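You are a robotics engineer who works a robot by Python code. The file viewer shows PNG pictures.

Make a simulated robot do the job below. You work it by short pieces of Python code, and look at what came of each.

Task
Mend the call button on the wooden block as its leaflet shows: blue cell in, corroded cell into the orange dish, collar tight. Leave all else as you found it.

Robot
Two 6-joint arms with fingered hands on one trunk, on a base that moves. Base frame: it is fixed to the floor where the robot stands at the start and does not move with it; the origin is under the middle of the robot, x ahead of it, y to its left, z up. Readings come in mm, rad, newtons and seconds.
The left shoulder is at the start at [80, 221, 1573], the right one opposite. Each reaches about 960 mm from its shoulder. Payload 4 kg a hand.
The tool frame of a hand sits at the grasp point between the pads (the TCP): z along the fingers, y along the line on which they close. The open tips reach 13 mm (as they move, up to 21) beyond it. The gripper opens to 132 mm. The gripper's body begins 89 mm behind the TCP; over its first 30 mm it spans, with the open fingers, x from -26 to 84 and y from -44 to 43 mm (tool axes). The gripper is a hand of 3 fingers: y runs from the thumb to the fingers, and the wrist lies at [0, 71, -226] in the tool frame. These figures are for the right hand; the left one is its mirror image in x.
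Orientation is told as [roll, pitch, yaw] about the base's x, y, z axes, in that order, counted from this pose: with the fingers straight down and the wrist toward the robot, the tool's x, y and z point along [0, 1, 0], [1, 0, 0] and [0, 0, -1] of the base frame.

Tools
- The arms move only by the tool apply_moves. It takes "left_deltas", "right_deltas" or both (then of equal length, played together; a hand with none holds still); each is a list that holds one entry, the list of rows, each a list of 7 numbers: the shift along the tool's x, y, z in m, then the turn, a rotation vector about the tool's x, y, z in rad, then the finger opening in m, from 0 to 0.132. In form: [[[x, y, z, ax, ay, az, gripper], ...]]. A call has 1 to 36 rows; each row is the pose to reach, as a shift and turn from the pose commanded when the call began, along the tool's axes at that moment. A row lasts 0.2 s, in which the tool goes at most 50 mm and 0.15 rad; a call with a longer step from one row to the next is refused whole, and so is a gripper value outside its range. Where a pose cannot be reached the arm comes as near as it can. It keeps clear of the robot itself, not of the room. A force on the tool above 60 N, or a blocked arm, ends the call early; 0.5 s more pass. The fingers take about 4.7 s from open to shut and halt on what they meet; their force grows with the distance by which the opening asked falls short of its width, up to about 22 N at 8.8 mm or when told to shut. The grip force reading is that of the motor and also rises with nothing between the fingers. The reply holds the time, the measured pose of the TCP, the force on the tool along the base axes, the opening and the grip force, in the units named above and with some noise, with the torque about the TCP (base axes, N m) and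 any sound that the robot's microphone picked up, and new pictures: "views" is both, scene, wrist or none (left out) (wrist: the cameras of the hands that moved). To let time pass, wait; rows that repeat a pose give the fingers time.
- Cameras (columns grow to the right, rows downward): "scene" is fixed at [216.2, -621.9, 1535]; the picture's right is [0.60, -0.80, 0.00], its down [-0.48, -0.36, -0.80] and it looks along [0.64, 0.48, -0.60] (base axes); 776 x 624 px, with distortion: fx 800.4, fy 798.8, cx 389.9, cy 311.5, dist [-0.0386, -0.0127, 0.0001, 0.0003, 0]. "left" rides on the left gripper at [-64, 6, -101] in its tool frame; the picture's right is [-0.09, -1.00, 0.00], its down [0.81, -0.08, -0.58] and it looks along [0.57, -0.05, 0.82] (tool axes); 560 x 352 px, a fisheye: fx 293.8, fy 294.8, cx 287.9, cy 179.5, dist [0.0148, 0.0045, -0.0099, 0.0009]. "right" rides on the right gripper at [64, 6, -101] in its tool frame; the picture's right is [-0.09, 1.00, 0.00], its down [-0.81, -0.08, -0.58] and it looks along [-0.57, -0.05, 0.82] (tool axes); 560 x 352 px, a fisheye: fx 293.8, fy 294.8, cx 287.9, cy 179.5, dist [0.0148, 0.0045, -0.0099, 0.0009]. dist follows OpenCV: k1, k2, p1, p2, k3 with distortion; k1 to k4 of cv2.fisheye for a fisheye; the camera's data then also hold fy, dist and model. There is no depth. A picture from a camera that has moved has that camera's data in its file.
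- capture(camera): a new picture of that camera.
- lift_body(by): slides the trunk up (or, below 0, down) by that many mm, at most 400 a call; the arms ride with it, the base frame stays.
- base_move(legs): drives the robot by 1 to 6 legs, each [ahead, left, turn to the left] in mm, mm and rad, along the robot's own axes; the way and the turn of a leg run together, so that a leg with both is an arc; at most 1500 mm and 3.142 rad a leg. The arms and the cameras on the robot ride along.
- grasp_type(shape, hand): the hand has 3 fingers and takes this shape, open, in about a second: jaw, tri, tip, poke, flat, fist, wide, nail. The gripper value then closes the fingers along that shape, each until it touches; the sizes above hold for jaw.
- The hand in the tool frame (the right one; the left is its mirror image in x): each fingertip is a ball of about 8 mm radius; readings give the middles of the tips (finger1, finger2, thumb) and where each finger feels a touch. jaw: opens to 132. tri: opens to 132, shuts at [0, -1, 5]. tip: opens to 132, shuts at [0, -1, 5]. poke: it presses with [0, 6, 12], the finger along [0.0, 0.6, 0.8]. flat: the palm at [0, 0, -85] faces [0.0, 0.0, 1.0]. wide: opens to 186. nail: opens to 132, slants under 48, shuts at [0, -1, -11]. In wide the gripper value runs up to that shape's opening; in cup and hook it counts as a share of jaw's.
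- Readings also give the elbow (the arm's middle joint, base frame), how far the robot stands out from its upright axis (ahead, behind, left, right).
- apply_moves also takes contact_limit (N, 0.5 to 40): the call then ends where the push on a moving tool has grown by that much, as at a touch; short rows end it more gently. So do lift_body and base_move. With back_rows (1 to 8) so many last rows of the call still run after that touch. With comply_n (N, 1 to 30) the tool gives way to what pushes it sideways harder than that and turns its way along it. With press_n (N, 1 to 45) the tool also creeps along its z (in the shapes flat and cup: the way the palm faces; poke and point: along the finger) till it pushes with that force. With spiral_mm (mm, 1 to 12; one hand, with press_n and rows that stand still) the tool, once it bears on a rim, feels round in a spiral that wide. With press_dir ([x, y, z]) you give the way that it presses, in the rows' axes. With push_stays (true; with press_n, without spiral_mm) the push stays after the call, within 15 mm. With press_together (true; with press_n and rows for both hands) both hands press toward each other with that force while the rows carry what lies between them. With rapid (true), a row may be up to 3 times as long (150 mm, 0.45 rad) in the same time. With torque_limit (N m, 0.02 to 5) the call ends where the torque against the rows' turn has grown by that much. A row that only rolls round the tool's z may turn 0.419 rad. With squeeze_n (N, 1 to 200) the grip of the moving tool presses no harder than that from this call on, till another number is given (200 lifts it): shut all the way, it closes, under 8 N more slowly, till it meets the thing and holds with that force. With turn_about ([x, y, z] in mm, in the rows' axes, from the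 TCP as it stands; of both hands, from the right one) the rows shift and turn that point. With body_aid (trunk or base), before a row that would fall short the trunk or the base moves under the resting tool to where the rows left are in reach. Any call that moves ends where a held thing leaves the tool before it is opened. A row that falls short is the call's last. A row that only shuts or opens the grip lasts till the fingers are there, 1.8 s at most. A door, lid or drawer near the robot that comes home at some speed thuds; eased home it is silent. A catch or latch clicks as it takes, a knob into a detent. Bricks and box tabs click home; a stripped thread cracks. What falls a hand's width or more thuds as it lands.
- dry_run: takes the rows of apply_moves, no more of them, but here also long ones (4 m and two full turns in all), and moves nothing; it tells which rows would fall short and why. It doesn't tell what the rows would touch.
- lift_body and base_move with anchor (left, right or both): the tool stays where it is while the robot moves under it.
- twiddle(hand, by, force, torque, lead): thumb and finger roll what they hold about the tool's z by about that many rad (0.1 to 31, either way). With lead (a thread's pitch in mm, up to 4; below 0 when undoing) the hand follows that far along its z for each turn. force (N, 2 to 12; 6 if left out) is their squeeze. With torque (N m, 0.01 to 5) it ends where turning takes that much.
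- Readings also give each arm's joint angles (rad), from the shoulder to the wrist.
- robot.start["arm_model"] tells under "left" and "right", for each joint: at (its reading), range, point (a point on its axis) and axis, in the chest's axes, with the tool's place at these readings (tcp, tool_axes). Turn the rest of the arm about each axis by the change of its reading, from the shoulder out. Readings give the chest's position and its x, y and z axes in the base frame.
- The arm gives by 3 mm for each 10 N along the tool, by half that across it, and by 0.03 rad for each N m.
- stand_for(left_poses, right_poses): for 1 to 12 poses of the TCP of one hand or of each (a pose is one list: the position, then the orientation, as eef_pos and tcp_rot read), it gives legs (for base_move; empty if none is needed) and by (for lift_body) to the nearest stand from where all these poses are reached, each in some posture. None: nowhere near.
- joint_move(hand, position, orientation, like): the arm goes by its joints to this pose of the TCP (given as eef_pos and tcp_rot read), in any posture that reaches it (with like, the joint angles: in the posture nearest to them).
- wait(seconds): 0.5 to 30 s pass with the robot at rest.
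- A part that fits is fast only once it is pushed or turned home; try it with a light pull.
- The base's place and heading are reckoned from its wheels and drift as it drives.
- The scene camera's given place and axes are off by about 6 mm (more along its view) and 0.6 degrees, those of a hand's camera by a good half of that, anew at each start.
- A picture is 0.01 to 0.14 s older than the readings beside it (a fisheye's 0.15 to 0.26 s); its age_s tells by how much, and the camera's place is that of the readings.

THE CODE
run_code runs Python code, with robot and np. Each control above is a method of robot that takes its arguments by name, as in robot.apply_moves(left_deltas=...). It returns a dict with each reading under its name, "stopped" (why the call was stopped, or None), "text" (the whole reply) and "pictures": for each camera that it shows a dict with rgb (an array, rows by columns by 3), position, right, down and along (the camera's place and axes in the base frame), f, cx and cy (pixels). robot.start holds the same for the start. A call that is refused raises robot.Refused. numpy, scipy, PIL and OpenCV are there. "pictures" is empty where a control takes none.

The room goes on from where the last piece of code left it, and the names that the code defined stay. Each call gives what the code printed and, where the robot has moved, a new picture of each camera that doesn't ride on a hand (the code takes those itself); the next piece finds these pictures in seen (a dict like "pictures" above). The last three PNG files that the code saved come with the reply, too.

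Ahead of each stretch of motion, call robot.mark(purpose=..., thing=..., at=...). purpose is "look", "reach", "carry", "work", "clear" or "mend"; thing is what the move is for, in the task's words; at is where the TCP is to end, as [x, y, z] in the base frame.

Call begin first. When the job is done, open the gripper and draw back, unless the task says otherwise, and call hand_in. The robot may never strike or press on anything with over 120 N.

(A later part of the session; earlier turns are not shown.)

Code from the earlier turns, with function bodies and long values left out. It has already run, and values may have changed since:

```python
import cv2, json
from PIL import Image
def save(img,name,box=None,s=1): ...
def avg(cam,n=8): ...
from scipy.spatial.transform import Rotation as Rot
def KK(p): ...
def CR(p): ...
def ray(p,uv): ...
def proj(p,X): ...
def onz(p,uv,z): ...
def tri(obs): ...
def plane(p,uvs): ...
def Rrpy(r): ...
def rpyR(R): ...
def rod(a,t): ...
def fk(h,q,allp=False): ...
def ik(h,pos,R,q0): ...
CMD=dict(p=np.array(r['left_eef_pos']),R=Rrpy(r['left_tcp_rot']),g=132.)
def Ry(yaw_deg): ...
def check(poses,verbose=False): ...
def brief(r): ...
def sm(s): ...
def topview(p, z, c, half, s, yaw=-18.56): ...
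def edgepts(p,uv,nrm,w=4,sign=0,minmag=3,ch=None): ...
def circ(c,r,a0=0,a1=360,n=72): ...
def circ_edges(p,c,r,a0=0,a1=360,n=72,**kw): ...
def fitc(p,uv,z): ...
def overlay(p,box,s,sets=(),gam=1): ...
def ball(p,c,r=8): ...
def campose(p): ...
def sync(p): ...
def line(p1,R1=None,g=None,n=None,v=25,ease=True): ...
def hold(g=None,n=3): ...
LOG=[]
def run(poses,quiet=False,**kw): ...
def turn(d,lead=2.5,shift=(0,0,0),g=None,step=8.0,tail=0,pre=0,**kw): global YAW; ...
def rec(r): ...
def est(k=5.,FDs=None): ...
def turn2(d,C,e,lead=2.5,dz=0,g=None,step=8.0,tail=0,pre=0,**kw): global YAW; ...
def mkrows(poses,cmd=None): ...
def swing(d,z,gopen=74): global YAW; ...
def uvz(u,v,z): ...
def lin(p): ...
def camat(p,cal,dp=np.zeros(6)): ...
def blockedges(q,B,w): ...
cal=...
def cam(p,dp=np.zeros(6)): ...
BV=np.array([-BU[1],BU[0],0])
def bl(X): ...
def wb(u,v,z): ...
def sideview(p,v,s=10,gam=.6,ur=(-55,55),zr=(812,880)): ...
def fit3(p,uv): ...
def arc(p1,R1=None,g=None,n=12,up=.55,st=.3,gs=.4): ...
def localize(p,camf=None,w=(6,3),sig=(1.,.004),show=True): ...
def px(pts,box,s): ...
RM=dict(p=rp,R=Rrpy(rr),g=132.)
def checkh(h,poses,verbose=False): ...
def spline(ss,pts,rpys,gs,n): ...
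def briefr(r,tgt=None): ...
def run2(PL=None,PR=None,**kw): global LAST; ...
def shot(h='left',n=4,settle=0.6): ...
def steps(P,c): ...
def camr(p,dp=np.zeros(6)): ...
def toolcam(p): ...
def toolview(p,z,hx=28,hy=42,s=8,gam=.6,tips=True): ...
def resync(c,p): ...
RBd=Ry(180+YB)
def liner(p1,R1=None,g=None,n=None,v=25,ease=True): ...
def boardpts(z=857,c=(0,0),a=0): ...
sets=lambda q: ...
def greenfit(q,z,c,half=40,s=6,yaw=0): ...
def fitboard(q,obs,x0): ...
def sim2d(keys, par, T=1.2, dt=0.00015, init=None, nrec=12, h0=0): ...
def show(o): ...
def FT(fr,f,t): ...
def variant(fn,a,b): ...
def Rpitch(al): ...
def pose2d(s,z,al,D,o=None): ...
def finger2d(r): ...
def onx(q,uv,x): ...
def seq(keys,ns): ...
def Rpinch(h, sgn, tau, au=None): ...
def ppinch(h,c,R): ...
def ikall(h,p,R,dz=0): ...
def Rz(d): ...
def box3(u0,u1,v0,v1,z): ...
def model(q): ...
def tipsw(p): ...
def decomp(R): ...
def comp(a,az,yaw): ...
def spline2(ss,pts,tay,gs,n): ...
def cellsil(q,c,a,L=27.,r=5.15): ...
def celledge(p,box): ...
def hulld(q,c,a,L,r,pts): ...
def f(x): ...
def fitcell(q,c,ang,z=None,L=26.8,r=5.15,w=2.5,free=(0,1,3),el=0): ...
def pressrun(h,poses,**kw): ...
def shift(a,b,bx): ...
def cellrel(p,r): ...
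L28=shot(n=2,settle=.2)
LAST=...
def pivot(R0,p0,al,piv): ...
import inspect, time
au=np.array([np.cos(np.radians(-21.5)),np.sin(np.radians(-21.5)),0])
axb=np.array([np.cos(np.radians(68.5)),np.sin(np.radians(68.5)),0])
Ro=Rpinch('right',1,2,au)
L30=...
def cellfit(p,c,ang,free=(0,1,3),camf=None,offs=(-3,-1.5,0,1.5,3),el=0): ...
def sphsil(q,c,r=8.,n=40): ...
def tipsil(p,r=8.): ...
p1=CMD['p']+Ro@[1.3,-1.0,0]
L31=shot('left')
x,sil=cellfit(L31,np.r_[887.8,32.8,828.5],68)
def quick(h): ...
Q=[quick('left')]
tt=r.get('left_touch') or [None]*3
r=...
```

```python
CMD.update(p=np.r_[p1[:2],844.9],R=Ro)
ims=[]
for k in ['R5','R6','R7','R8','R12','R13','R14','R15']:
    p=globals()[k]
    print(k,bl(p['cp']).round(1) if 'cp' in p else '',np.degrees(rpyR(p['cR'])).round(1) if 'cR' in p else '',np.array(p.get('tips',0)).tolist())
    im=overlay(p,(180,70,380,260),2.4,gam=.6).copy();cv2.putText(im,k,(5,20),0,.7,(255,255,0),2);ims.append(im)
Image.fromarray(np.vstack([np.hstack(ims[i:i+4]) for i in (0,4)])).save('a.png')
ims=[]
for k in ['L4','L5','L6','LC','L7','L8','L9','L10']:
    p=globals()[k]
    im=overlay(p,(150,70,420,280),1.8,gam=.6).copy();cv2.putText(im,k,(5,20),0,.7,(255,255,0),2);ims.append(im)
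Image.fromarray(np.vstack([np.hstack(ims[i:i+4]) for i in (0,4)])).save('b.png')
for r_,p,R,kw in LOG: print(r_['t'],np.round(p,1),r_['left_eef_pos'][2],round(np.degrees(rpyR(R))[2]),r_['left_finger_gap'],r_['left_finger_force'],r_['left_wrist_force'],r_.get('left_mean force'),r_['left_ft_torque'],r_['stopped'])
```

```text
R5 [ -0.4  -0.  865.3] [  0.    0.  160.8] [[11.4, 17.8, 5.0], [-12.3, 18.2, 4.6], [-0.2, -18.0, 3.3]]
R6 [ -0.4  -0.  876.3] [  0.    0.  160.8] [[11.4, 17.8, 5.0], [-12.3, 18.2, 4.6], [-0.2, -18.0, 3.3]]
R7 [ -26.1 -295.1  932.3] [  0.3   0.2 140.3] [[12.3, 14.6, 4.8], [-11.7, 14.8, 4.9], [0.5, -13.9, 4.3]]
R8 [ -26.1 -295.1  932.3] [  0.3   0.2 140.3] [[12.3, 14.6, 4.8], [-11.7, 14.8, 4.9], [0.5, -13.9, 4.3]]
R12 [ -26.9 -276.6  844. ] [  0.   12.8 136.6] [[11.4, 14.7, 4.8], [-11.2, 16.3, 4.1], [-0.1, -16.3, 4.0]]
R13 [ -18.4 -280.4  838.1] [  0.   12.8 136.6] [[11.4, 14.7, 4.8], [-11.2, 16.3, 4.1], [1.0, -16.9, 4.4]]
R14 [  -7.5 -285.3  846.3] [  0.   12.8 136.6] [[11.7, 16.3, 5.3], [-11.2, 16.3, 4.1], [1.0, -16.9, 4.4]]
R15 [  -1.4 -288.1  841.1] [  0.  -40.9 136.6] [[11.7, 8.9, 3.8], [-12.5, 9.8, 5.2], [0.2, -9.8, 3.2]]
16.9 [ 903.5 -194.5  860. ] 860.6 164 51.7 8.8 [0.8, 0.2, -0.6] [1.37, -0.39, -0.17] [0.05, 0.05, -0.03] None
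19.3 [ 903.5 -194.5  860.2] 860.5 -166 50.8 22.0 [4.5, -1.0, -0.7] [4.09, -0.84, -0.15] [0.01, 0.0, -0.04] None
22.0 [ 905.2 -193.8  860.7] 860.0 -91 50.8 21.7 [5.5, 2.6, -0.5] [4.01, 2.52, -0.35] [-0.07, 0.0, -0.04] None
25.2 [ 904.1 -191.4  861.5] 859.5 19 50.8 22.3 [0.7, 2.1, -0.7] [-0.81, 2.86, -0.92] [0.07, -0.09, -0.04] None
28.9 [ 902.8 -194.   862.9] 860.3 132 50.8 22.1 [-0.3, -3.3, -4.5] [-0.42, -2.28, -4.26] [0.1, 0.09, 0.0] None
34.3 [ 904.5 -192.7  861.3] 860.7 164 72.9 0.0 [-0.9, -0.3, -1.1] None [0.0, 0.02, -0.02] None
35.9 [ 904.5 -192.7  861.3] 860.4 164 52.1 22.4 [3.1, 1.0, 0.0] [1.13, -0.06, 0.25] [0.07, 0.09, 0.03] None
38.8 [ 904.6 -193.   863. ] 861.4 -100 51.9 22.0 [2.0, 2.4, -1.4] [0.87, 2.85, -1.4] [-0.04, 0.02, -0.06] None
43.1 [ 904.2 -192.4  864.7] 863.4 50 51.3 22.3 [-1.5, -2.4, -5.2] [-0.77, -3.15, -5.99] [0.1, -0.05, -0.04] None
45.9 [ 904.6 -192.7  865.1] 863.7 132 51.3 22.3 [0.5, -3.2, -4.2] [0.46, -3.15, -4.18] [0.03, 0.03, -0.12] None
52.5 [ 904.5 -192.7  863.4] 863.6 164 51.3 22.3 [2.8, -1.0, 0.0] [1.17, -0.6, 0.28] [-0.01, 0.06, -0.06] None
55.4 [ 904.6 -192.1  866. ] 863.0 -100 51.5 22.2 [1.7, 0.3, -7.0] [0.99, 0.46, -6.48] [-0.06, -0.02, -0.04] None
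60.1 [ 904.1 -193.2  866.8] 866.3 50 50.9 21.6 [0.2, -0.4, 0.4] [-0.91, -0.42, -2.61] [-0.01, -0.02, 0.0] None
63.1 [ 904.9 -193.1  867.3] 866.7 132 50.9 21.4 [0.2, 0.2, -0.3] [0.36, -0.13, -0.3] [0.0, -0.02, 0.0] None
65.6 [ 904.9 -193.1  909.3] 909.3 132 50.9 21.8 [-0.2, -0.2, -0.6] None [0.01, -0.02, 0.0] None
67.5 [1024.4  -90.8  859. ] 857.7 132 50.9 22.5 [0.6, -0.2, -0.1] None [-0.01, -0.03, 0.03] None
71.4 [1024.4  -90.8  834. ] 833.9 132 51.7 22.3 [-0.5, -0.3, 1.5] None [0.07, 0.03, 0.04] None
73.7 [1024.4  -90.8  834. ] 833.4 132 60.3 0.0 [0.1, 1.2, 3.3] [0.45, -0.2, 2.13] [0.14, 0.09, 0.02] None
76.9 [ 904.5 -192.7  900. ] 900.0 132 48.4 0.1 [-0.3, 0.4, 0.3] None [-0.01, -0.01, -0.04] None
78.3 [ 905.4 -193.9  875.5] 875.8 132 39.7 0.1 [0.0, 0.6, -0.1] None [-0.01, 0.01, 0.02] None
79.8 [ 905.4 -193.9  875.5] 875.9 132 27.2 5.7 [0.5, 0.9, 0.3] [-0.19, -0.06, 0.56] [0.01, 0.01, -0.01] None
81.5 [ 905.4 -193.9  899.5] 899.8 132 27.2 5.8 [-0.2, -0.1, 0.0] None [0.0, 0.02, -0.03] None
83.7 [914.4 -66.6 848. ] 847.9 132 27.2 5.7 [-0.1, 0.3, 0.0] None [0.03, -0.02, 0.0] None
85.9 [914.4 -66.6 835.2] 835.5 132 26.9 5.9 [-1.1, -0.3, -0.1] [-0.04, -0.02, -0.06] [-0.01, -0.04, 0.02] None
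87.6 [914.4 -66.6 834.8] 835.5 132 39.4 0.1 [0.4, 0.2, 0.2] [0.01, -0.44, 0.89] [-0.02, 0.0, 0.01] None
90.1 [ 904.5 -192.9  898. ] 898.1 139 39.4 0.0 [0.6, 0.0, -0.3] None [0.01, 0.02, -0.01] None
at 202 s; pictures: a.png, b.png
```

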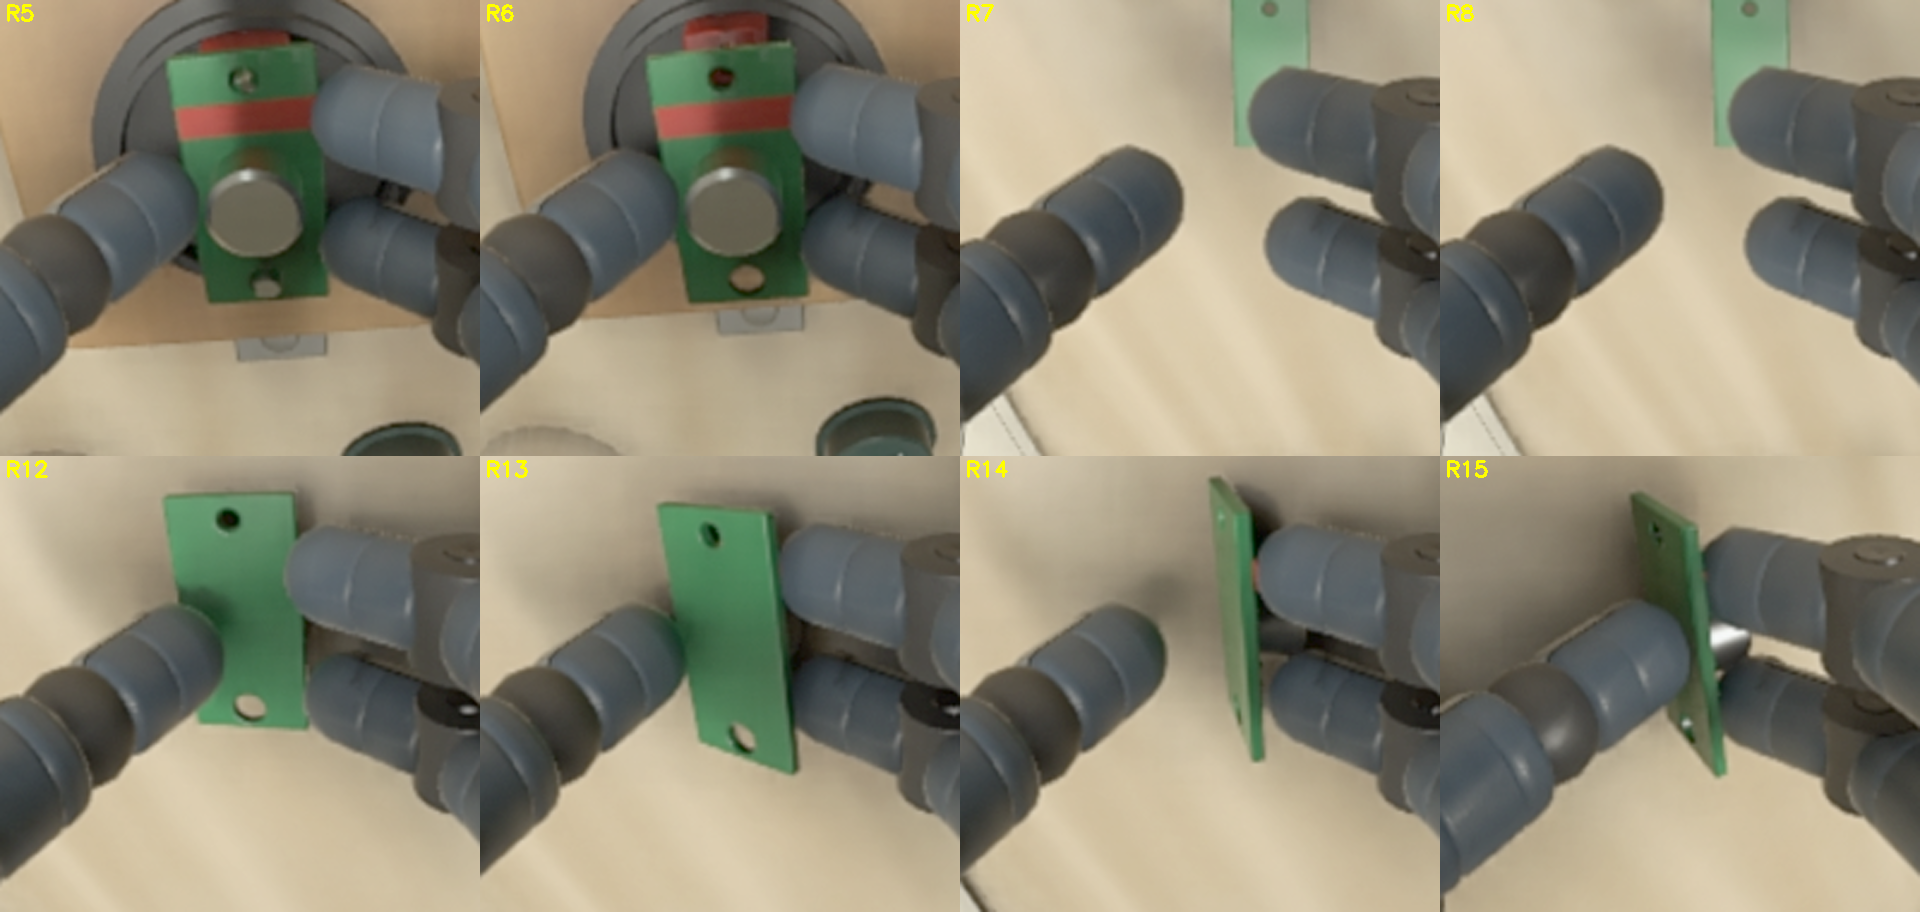

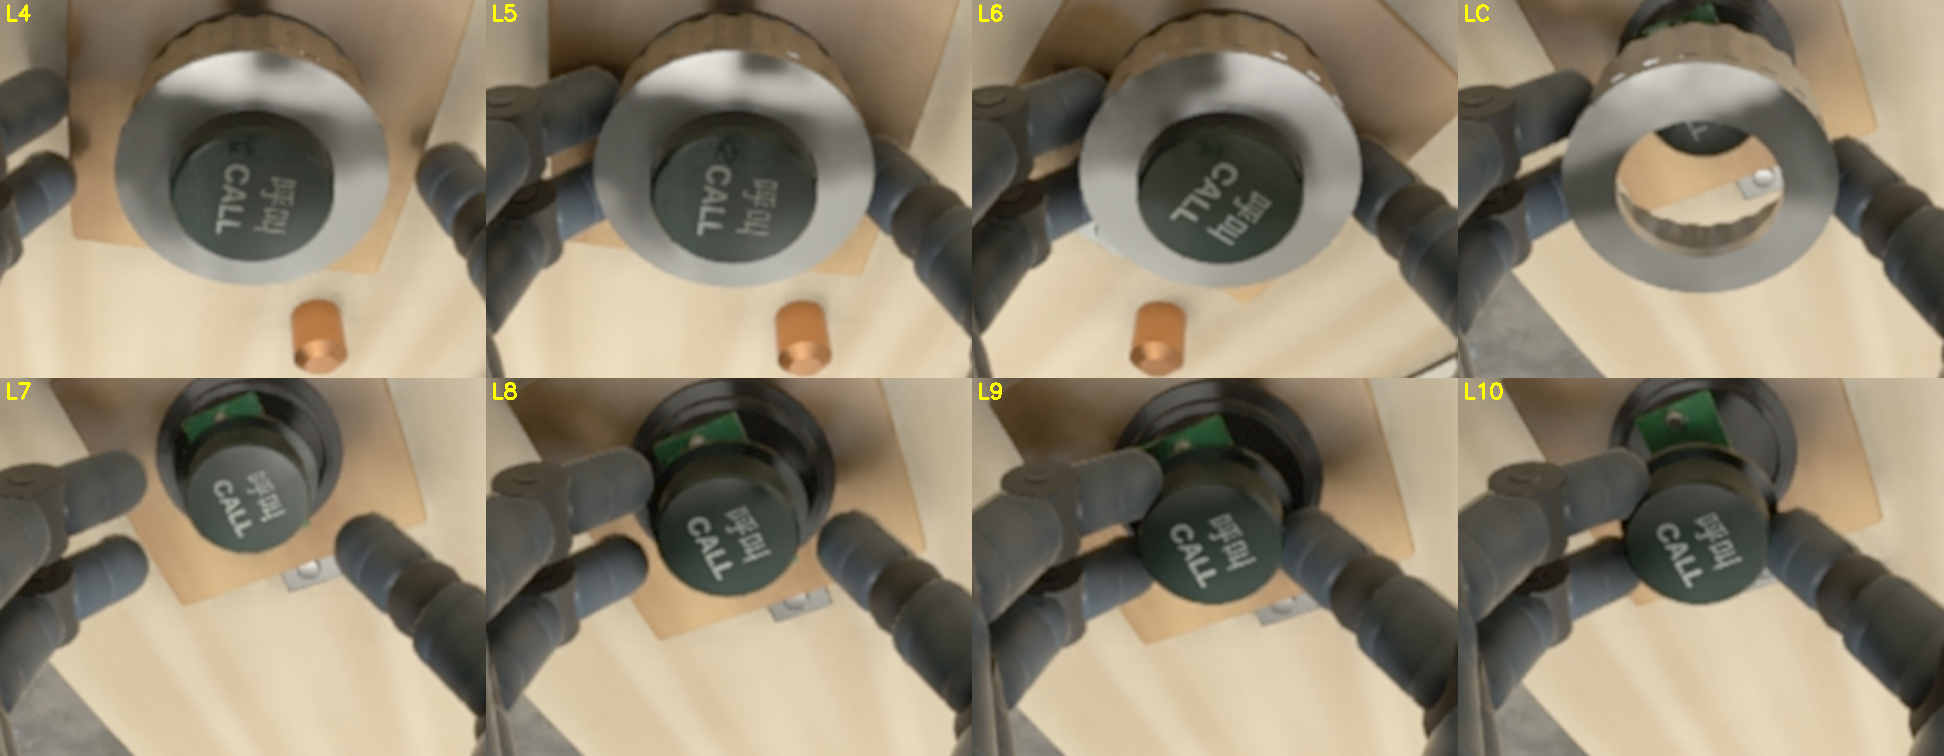

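```python
Q[1]['cp']=CMD['p'].copy();Q[1]['cR']=Ro;Q[2]['cp']=CMD['p'].copy();Q[2]['cR']=Ro
L32=shot('left',6,0)
ims=[]
for p in (L31,Q[0],L32):
    x,sil=cellfit(p,np.r_[888.2,32.6,828.5],67.5,offs=(-1,0,1))
    q=cam(p);im=topview(dict(q,rgb=(255*(p['rgb']/255.)**.45).astype(np.uint8)),829,x[:2],20,15,yaw=-22);ims.append(im)
    print(type(im))
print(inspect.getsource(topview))
Image.fromarray(np.hstack([i[0] if isinstance(i,tuple) else i for i in ims])).save('a.png')
```

```text
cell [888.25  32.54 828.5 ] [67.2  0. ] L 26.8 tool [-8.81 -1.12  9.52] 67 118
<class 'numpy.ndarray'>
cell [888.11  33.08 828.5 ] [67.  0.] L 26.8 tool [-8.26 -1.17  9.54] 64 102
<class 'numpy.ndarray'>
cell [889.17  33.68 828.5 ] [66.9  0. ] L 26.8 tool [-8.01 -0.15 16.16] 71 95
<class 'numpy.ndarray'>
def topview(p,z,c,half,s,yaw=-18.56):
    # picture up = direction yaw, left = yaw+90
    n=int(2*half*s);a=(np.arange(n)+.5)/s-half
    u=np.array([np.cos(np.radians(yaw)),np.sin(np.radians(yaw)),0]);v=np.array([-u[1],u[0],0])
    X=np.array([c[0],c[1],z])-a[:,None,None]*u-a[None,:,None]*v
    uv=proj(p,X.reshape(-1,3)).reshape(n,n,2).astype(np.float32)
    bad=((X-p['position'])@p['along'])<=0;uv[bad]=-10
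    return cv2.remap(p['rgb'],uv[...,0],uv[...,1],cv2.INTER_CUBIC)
at 202 s; pictures: a.png
```

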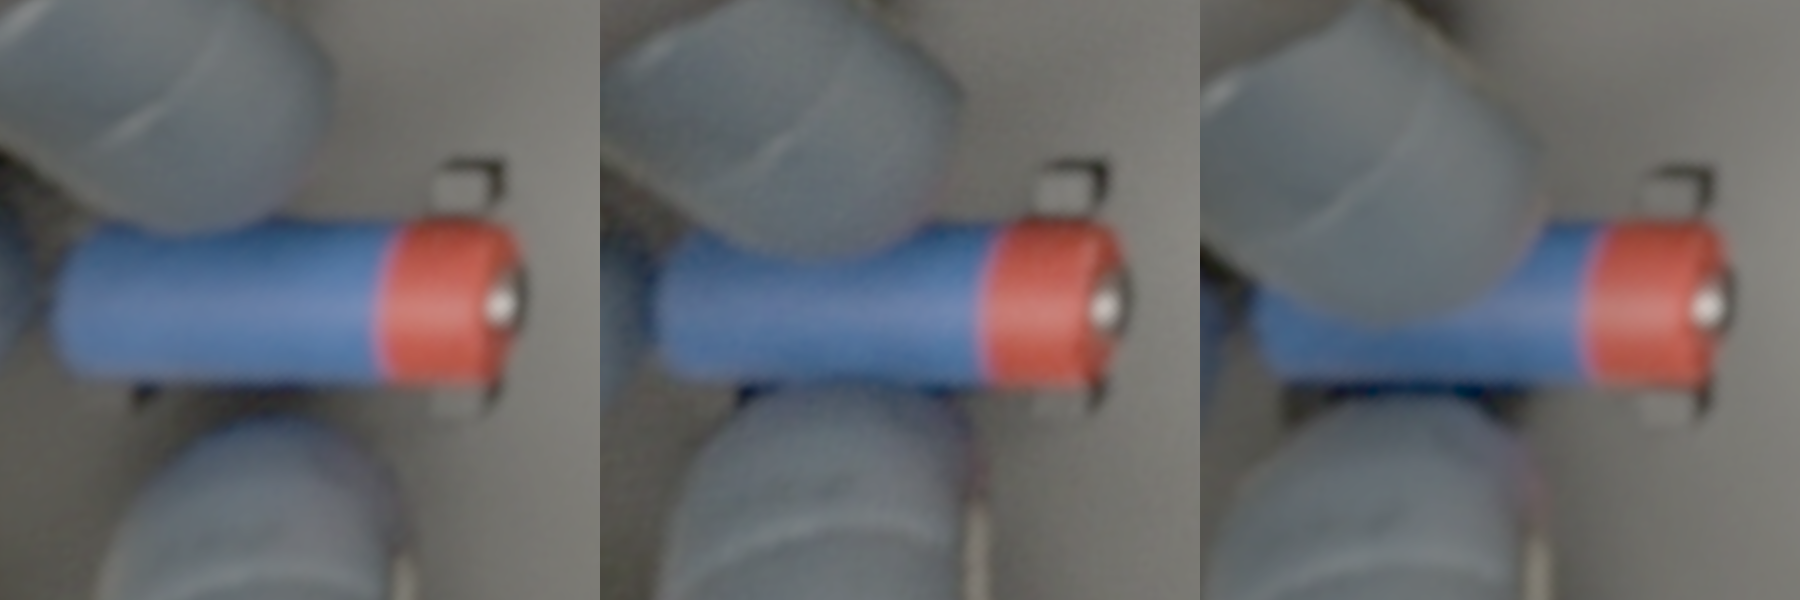

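```python
Ro2=Rrpy(np.radians([-0.2,1.0,3.9]))
cb=np.array([888.2,32.8,0])+2.3*axb
p2=ppinch('right',cb,Ro2);p2[2]=840.0
robot.mark(purpose='mend',thing='blue cell',at=[*p2[:2].round(1),838.0])
P=line(np.r_[p2[:2],844],Ro2,11,n=2)+[(np.r_[p2[:2],z],Ro2,11) for z in (842,840,838.8,838.2,837.9,837.9)]
checkh('left',P)
r=run2(P,None)
L33=shot('left',3,0);x,sil=cellfit(L33,np.r_[888.2,32.6,CMD['p'][2]-9.5],67.5,offs=(-1,0,1))
Image.fromarray(overlay(L33,(200,80,380,220),5,sil,gam=.6)).save('a.png')
```

```text
left ik worst 0.0 margin 0.015 maxstep 0.052 qend [ 0.395  0.11   0.     1.144 -0.007 -1.971 -0.015]
t 203.9 stop None pos [887.2, 40.5, 838.7] rot [0.1 0.7 3.6] F [-0.6, -0.4, 0.8] T [0.01, -0.01, 0.01] gap 10.3 gf 0.0 tips [[-11.8, 13.3, 4.4], [12.0, 12.5, 5.1], [0.2, -14.6, 3.6]]
    {"left joints allow a turn about the tool's z of": [2.967, -2.967]}
    meas-cmd [-1.9 -0.5  0.8] [ 0.33 -0.23 -0.3 ] [-825.0, 15.0]
cell [888.72  32.7  828.4 ] [67.4  0. ] L 26.8 tool [-8.19 -0.74  9.54] 76 118
at 204 s; pictures: scene, a.png
```

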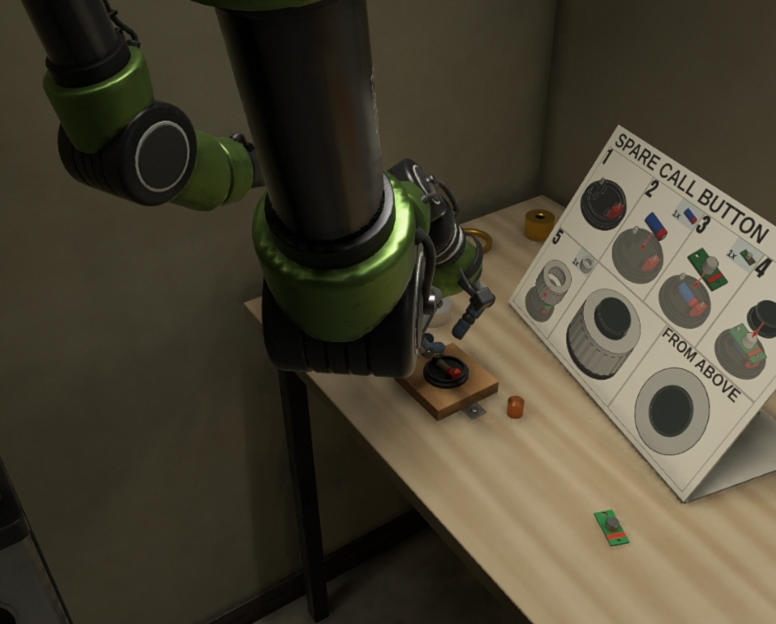

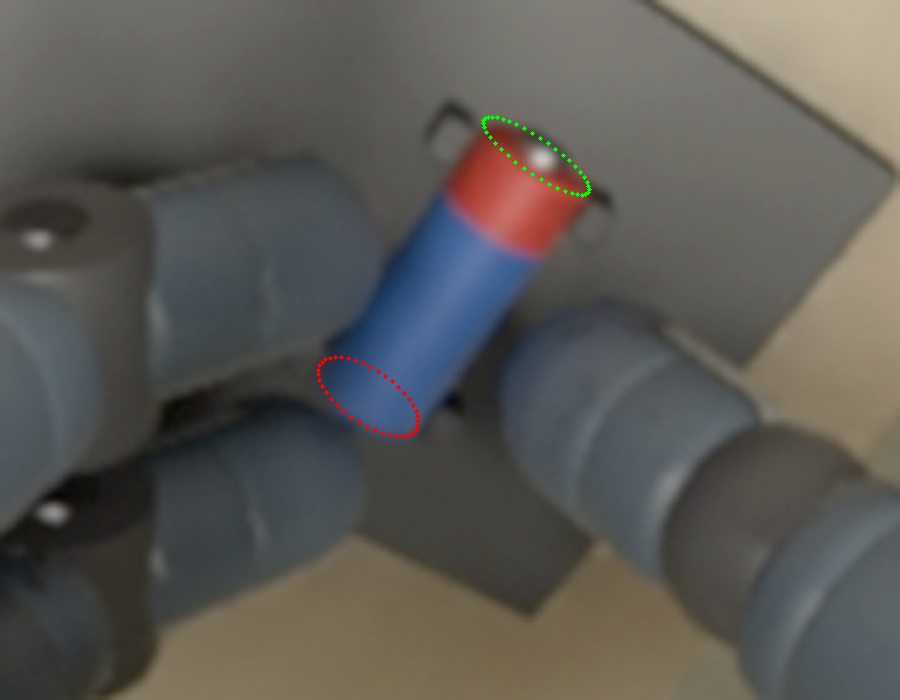

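```python
p2=np.r_[CMD['p'][:2]+0.3*au[:2],836.9]
r=run2([(p2,Ro2,11),(p2,Ro2,1.2)],None,squeeze_n=2.5)
Q2=[quick('left')]
tt=r.get('left_touch') or [None]*3
if tt[0] is not None and tt[2] is not None and r['left_finger_gap']<7:
    R3=Rz(2.2)@Ro2;pc=p2+Ro2@[-6,-.35,4.65];p3=pc-R3@[-6,-.35,4.65]
    robot.mark(purpose='carry',thing='blue cell',at=(p3+[0,0,5]).round(1).tolist())
    r=run2([(p3+[0,0,2.5],R3,1.2),(p3+[0,0,5],R3,1.2)],None)
    Q2.append(quick('left'));time.sleep(.5);Q2.append(quick('left'))
Image.fromarray(np.hstack([overlay(q,(220,80,360,220),4.5,gam=.6) for q in Q2])).save('a.png')
```

```text
t 205.1 stop None pos [887.1, 40.4, 838.4] rot [0.  0.8 3.6] F [-0.3, 1.1, 4.0] T [-0.06, -0.01, 0.04] gap 0.3 gf 2.7 tips [[-12.1, 9.7, 6.5], [12.6, 7.7, 4.8], [-0.5, -9.0, 4.6]]
    {'left_touch': [[-10.2, 6.2, 11.2], [4.9, 4.8, 5.6], [-2.7, -4.3, 8.5]], "left joints allow a turn about the tool's z of": [2.967, -2.967]}
    meas-cmd [-2.2 -0.5  1.5] [ 0.21 -0.18 -0.29] [-825.0, 15.0]
t 206.1 stop None pos [886.6, 40.7, 841.9] rot [0.1 0.6 5.6] F [-0.3, -0.7, 1.0] T [-0.01, 0.01, 0.01] gap 0.0 gf 2.3 tips [[-11.7, 6.8, 4.1], [11.9, 6.9, 5.3], [0.4, -6.5, 2.7]]
    {'left_touch': [[-8.2, 2.8, 11.6], None, [-2.8, -1.0, 8.8]], "left joints allow a turn about the tool's z of": [2.967, -2.967]}
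    meas-cmd [-2.5 -0.2  0. ] [ 0.29 -0.34 -0.55] [-825.0, 15.0]
at 206 s; pictures: scene, a.png
```

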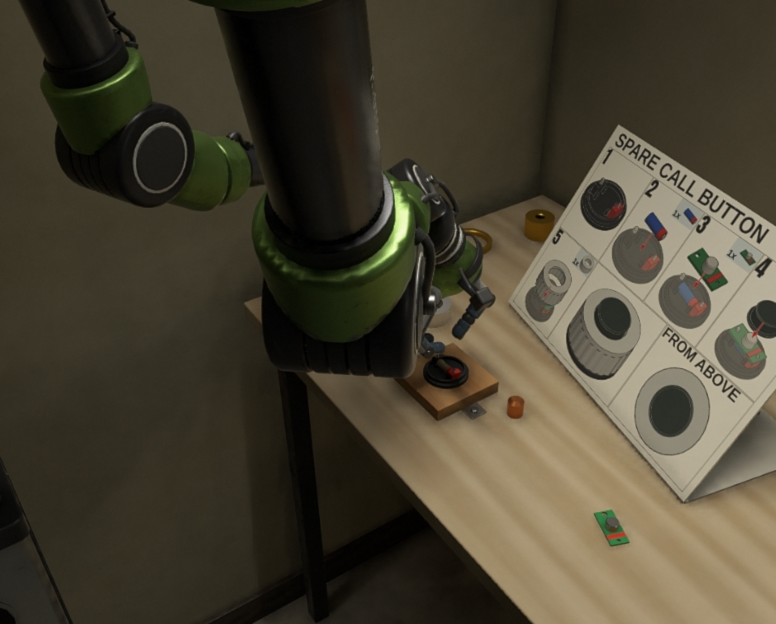

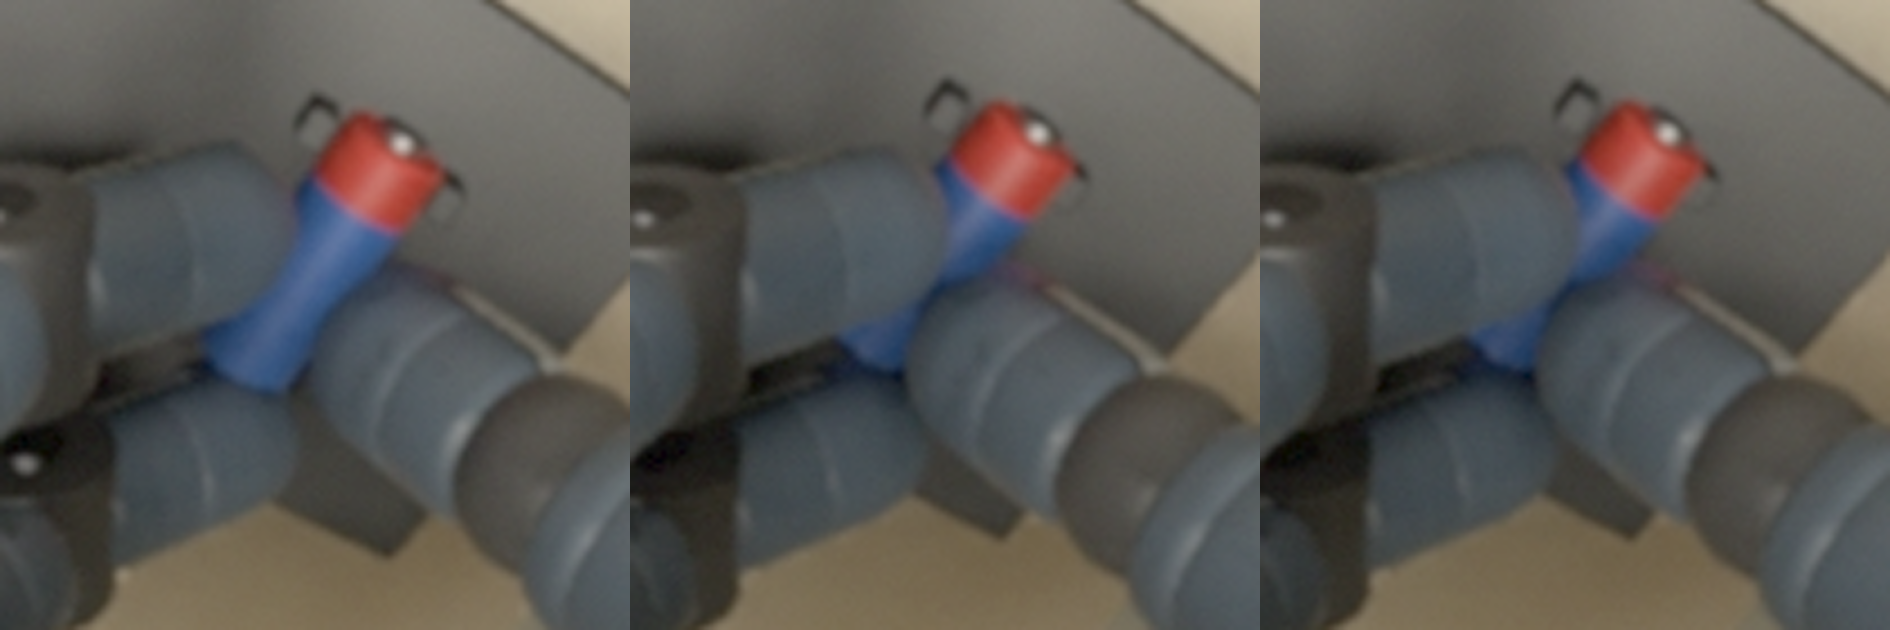

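```python
import linecache
import re
ZF=846.0
def tipt(g): return np.array([0,-(g+17.3)/2-.5,-11.8]),np.array([0,(g+17.3)/2-.5,-10.9])
def Rpit(a): return RBd@Rot.from_rotvec([np.radians(a),0,0]).as_matrix()
def poseT(s,h,v,pit,g):
    R=Rpit(pit);return (wb(-s,v,ZF+h)-R@tipt(g)[0],R,g)
def poseF(s,h,v,pit,g):
    R=Rpit(pit);return (wb(-s,v,ZF+h)-R@tipt(g)[1],R,g)
def sh(X):
    b=np.atleast_2d(bl(X));return np.c_[-b[:,0],b[:,1],b[:,2]-ZF].round(1)
pA=poseT(-15,15,-2,-8,14)
print([sh(pA[0]+pA[1]@t) for t in tipt(14)],sh(RM['p']))
P=liner(pA[0],pA[1],14,n=6)
if checkh('right',P)<.003 and sh(pA[0]+pA[1]@tipt(14)[1])[0,2]>17:
    robot.mark(purpose='reach',thing='corroded cell',at=pA[0].round(1).tolist())
    r=run2(None,P+[P[-1]]*2);brief(r)
    R24=shot('right',4,.3);q=localize(R24,camr);t=tipsw(R24);print(t-[0,0,ZF])
    Image.fromarray(np.hstack([overlay(R24,(190,70,370,220),5,model(q),gam=.55),overlay(R24,(190,70,370,220),5,tipsil(R24,8.5),gam=.55)])).save('a.png')
```

```text
[array([[-15.,  -2.,  15.]]), array([[16.1, -2. , 18.5]])] [[ 2.  0. 42.]]
right ik worst 0.0 margin 0.794 maxstep 0.065 qend [-0.795  0.384  0.     0.828 -0.522 -0.881 -2.056]
R t 208.1 stop None pos [899.6, -194.1, 854.0] rot [  0.2  -8.1 160.7] F [0.3, -0.3, 0.7] T [0.01, -0.01, 0.0] gap 13.8 gf 0.0 tips [[11.9, 15.6, -10.4], [-11.7, 15.2, -10.8], [0.1, -15.7, -12.3]] trunk [-825.0, 15.0]
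    {'right_mean force': [-0.03, 0.17, 0.02], "right joints allow a turn about the tool's z of": [0.698, -0.524]}
    meas-cmd [-1.8  0.3  2.4] [-0.19  0.15 -0.1 ]
t 208.1 stop None pos [886.6, 40.7, 842.0] rot [0.1 0.6 5.6] F [0.1, 0.1, 1.3] T [-0.02, -0.01, 0.0] gap 0.0 gf 2.6 tips [[-11.7, 6.8, 4.1], [11.9, 6.9, 5.3], [0.4, -6.5, 2.7]]
    {'left_mean force': [0.33, -0.21, 0.87], 'left_touch': [[-6.6, 5.1, 13.4], None, [-2.6, -2.3, 9.0]]}
loc 52 [20 19 13] [-0.628 -0.138  1.697] [-0.02   0.022 -0.169]
[[-17.2 -14.2  19.7]
 [-16.7   9.4  20.1]
 [ 14.1  -2.5  17.3]]
at 208 s; pictures: scene, a.png
```

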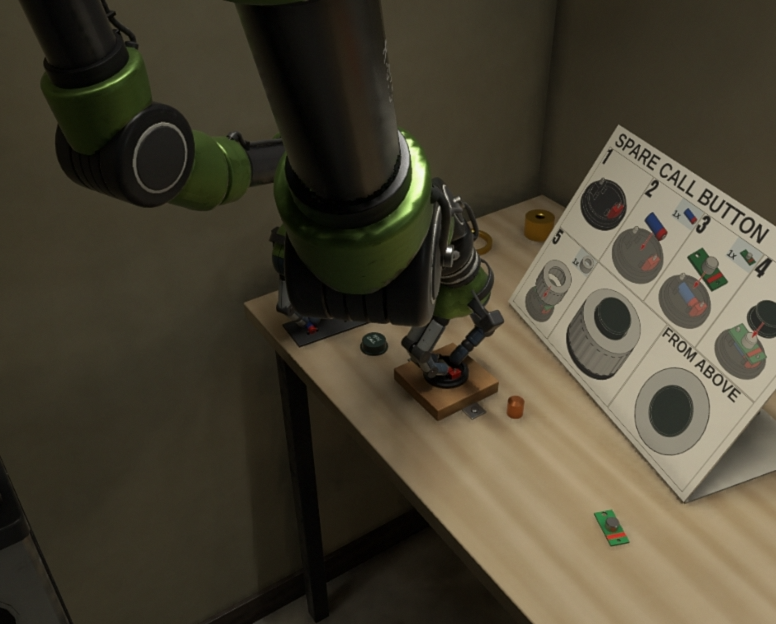

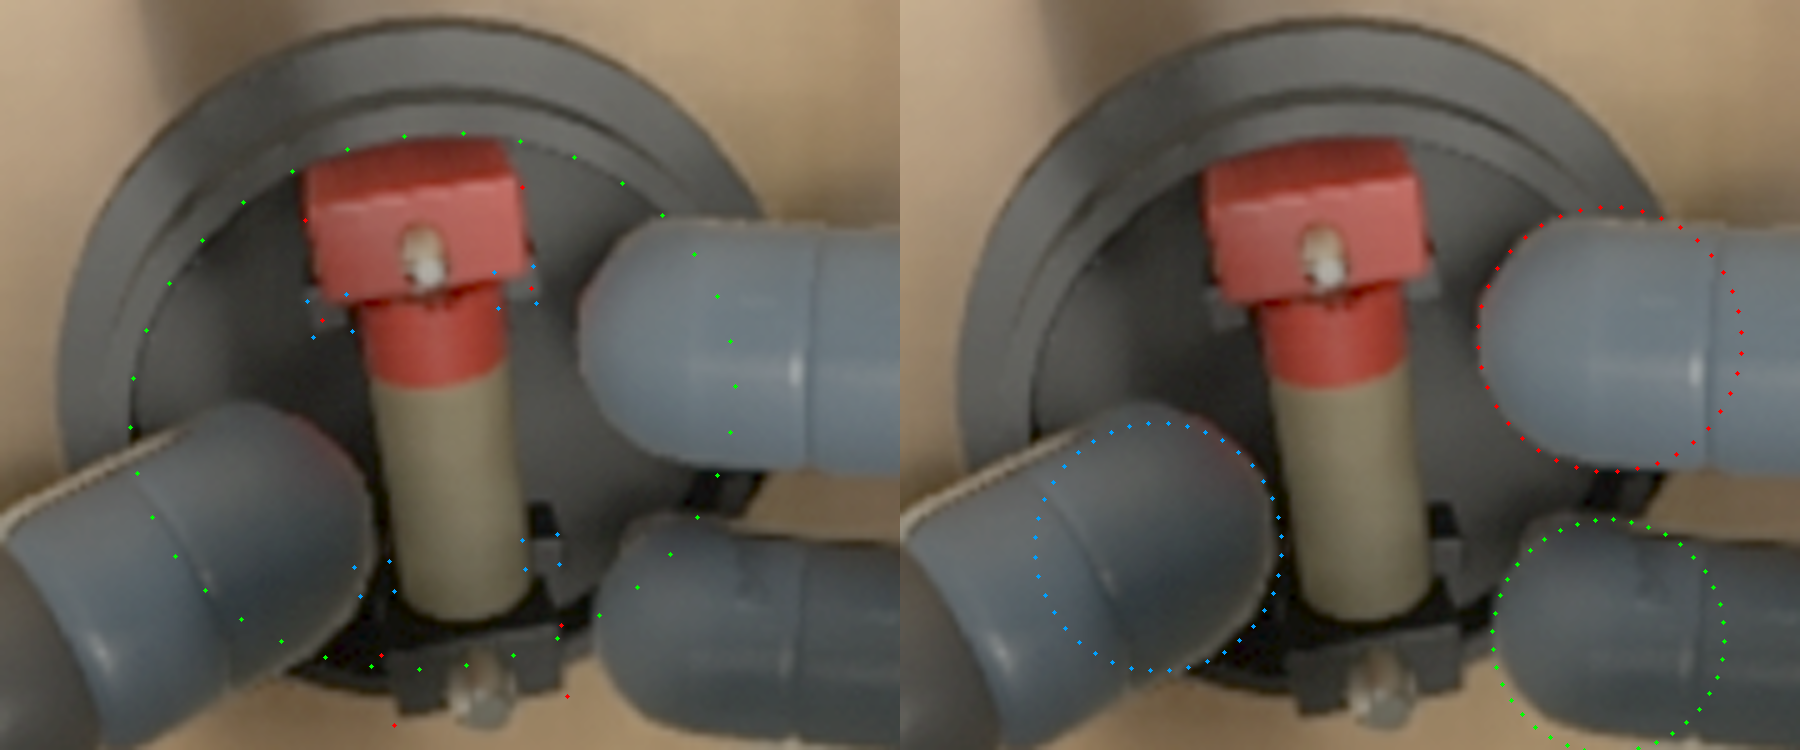

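```python
r=pressrun('right',[(RM['p'],RM['R'],14)]*5,press_n=2)
R25=shot('right',4,.3);q=localize(R25,camr);t=tipsw(R25);print(t-[0,0,ZF])
tt=r.get('right_touch')
if tt: print([None if a is None else sh(RM['p']+R25['d'][:3]+RM['R']@a) for a in tt])
x,sil=cellfit(R25,wb(0,0,851),71,offs=(0,),camf=lambda p:q,free=(0,1,3));print(sh(x[:3]))
Image.fromarray(np.hstack([overlay(R25,(190,70,370,220),5,model(q),gam=.55),overlay(R25,(190,70,370,220),5,sil,gam=.55)])).save('a.png')
```

```text
R t 209.5 stop None pos [898.6, -194.3, 849.9] rot [  0.2  -8.1 160.7] F [-0.4, -0.1, -0.2] T [-0.01, 0.0, -0.01] gap 13.8 gf 0.0 tips [[11.9, 15.6, -10.4], [-11.7, 15.2, -10.8], [0.1, -15.7, -12.3]] trunk [-825.0, 15.0]
    {'right_mean force': [-0.24, -0.04, -0.16], "right joints allow a turn about the tool's z of": [0.698, -0.524]}
    meas-cmd [-2.8  0.1 -1.7] [-0.19  0.15 -0.1 ]
loc 56 [21 23 12] [-0.67  -0.796  0.838] [-0.03   0.036 -0.134]
[[-17.  -14.8  17.2]
 [-16.5   8.8  17.5]
 [ 14.3  -3.1  14.7]]
cell [ 903.73 -194.38  851.  ] [70.9  0. ] L 26.8 tool [-0.74 -2.02 -1.39] 86 120
[[ 0.4 -1.3  5. ]]
at 209 s; pictures: scene, a.png
```

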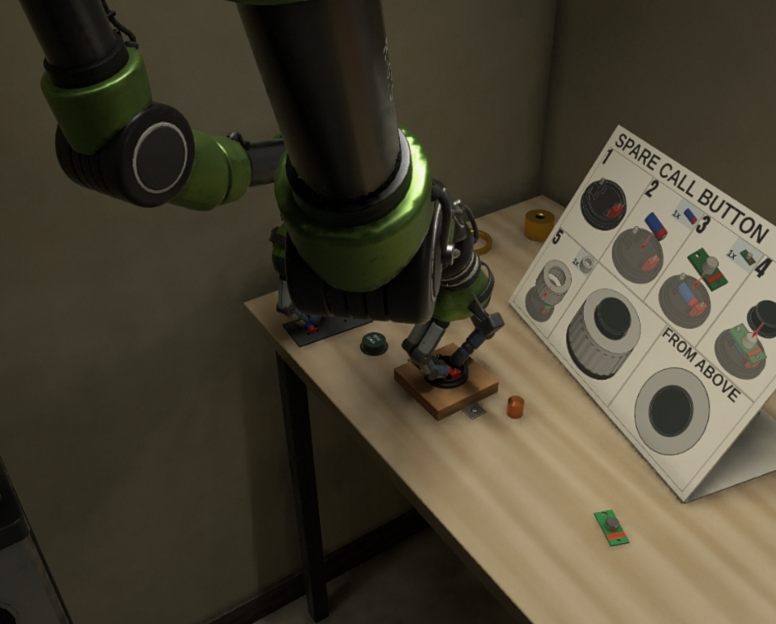

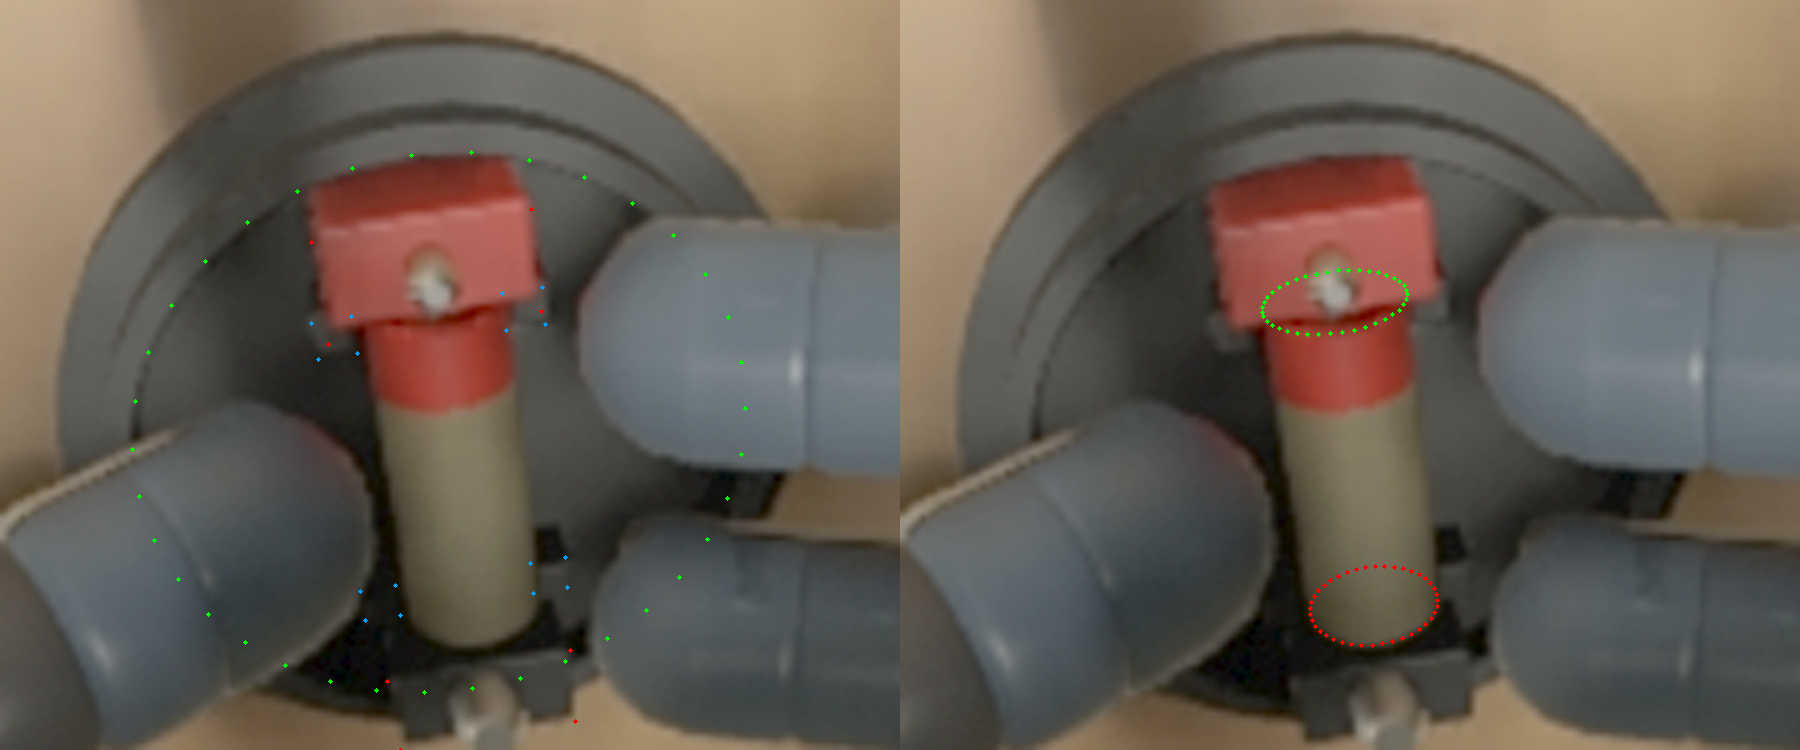

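```python
r=pressrun('right',[(RM['p']+1.3*BV-[0,0,1.5],RM['R'],14)]*6,press_n=2.5)
R26=shot('right',4,.3);q=localize(R26,camr);t=tipsw(R26);print(t-[0,0,ZF])
tt=r.get('right_touch')
if tt: print([None if a is None else sh(RM['p']+R26['d'][:3]+RM['R']@a) for a in tt])
x,sil=cellfit(R26,wb(0,0,849),71,offs=(0,),camf=lambda p:q,free=(0,1,3));print(sh(x[:3]))
Image.fromarray(np.hstack([overlay(R26,(190,70,370,230),5,model(q),gam=.55),overlay(R26,(190,70,370,230),5,sil,gam=.55)])).save('a.png')
```

```text
R t 210.9 stop None pos [901.2, -192.1, 846.0] rot [  0.2  -8.  160.7] F [0.0, 0.1, 3.0] T [0.0, -0.04, -0.02] gap 13.8 gf 0.1 tips [[11.9, 15.6, -10.4], [-11.7, 15.2, -10.8], [0.1, -15.7, -12.3]] trunk [-825.0, 15.0]
    {'right_mean force': [0.27, -0.23, 1.2], 'right_touch': [None, None, [-1.5, -14.6, -1.5]], "right joints allow a turn about the tool's z of": [0.524, -0.524]}
    meas-cmd [-0.6  1.  -2.4] [-0.17  0.02 -0.1 ]
loc 56 [20 24 12] [ 0.282 -0.451 -0.635] [-0.006  0.014 -0.136]
[[-16.2 -12.9  11.8]
 [-15.7  10.7  12.2]
 [ 15.   -1.2   9.4]]
[None, None, array([[-12.4,   0.5,  -1.2]])]
cell [ 904.19 -192.89  849.  ] [71.2  0. ] L 26.8 tool [-1.   -1.7  -3.27] 98 125
[[0.5 0.3 3. ]]
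at 211 s; pictures: scene, a.png
```

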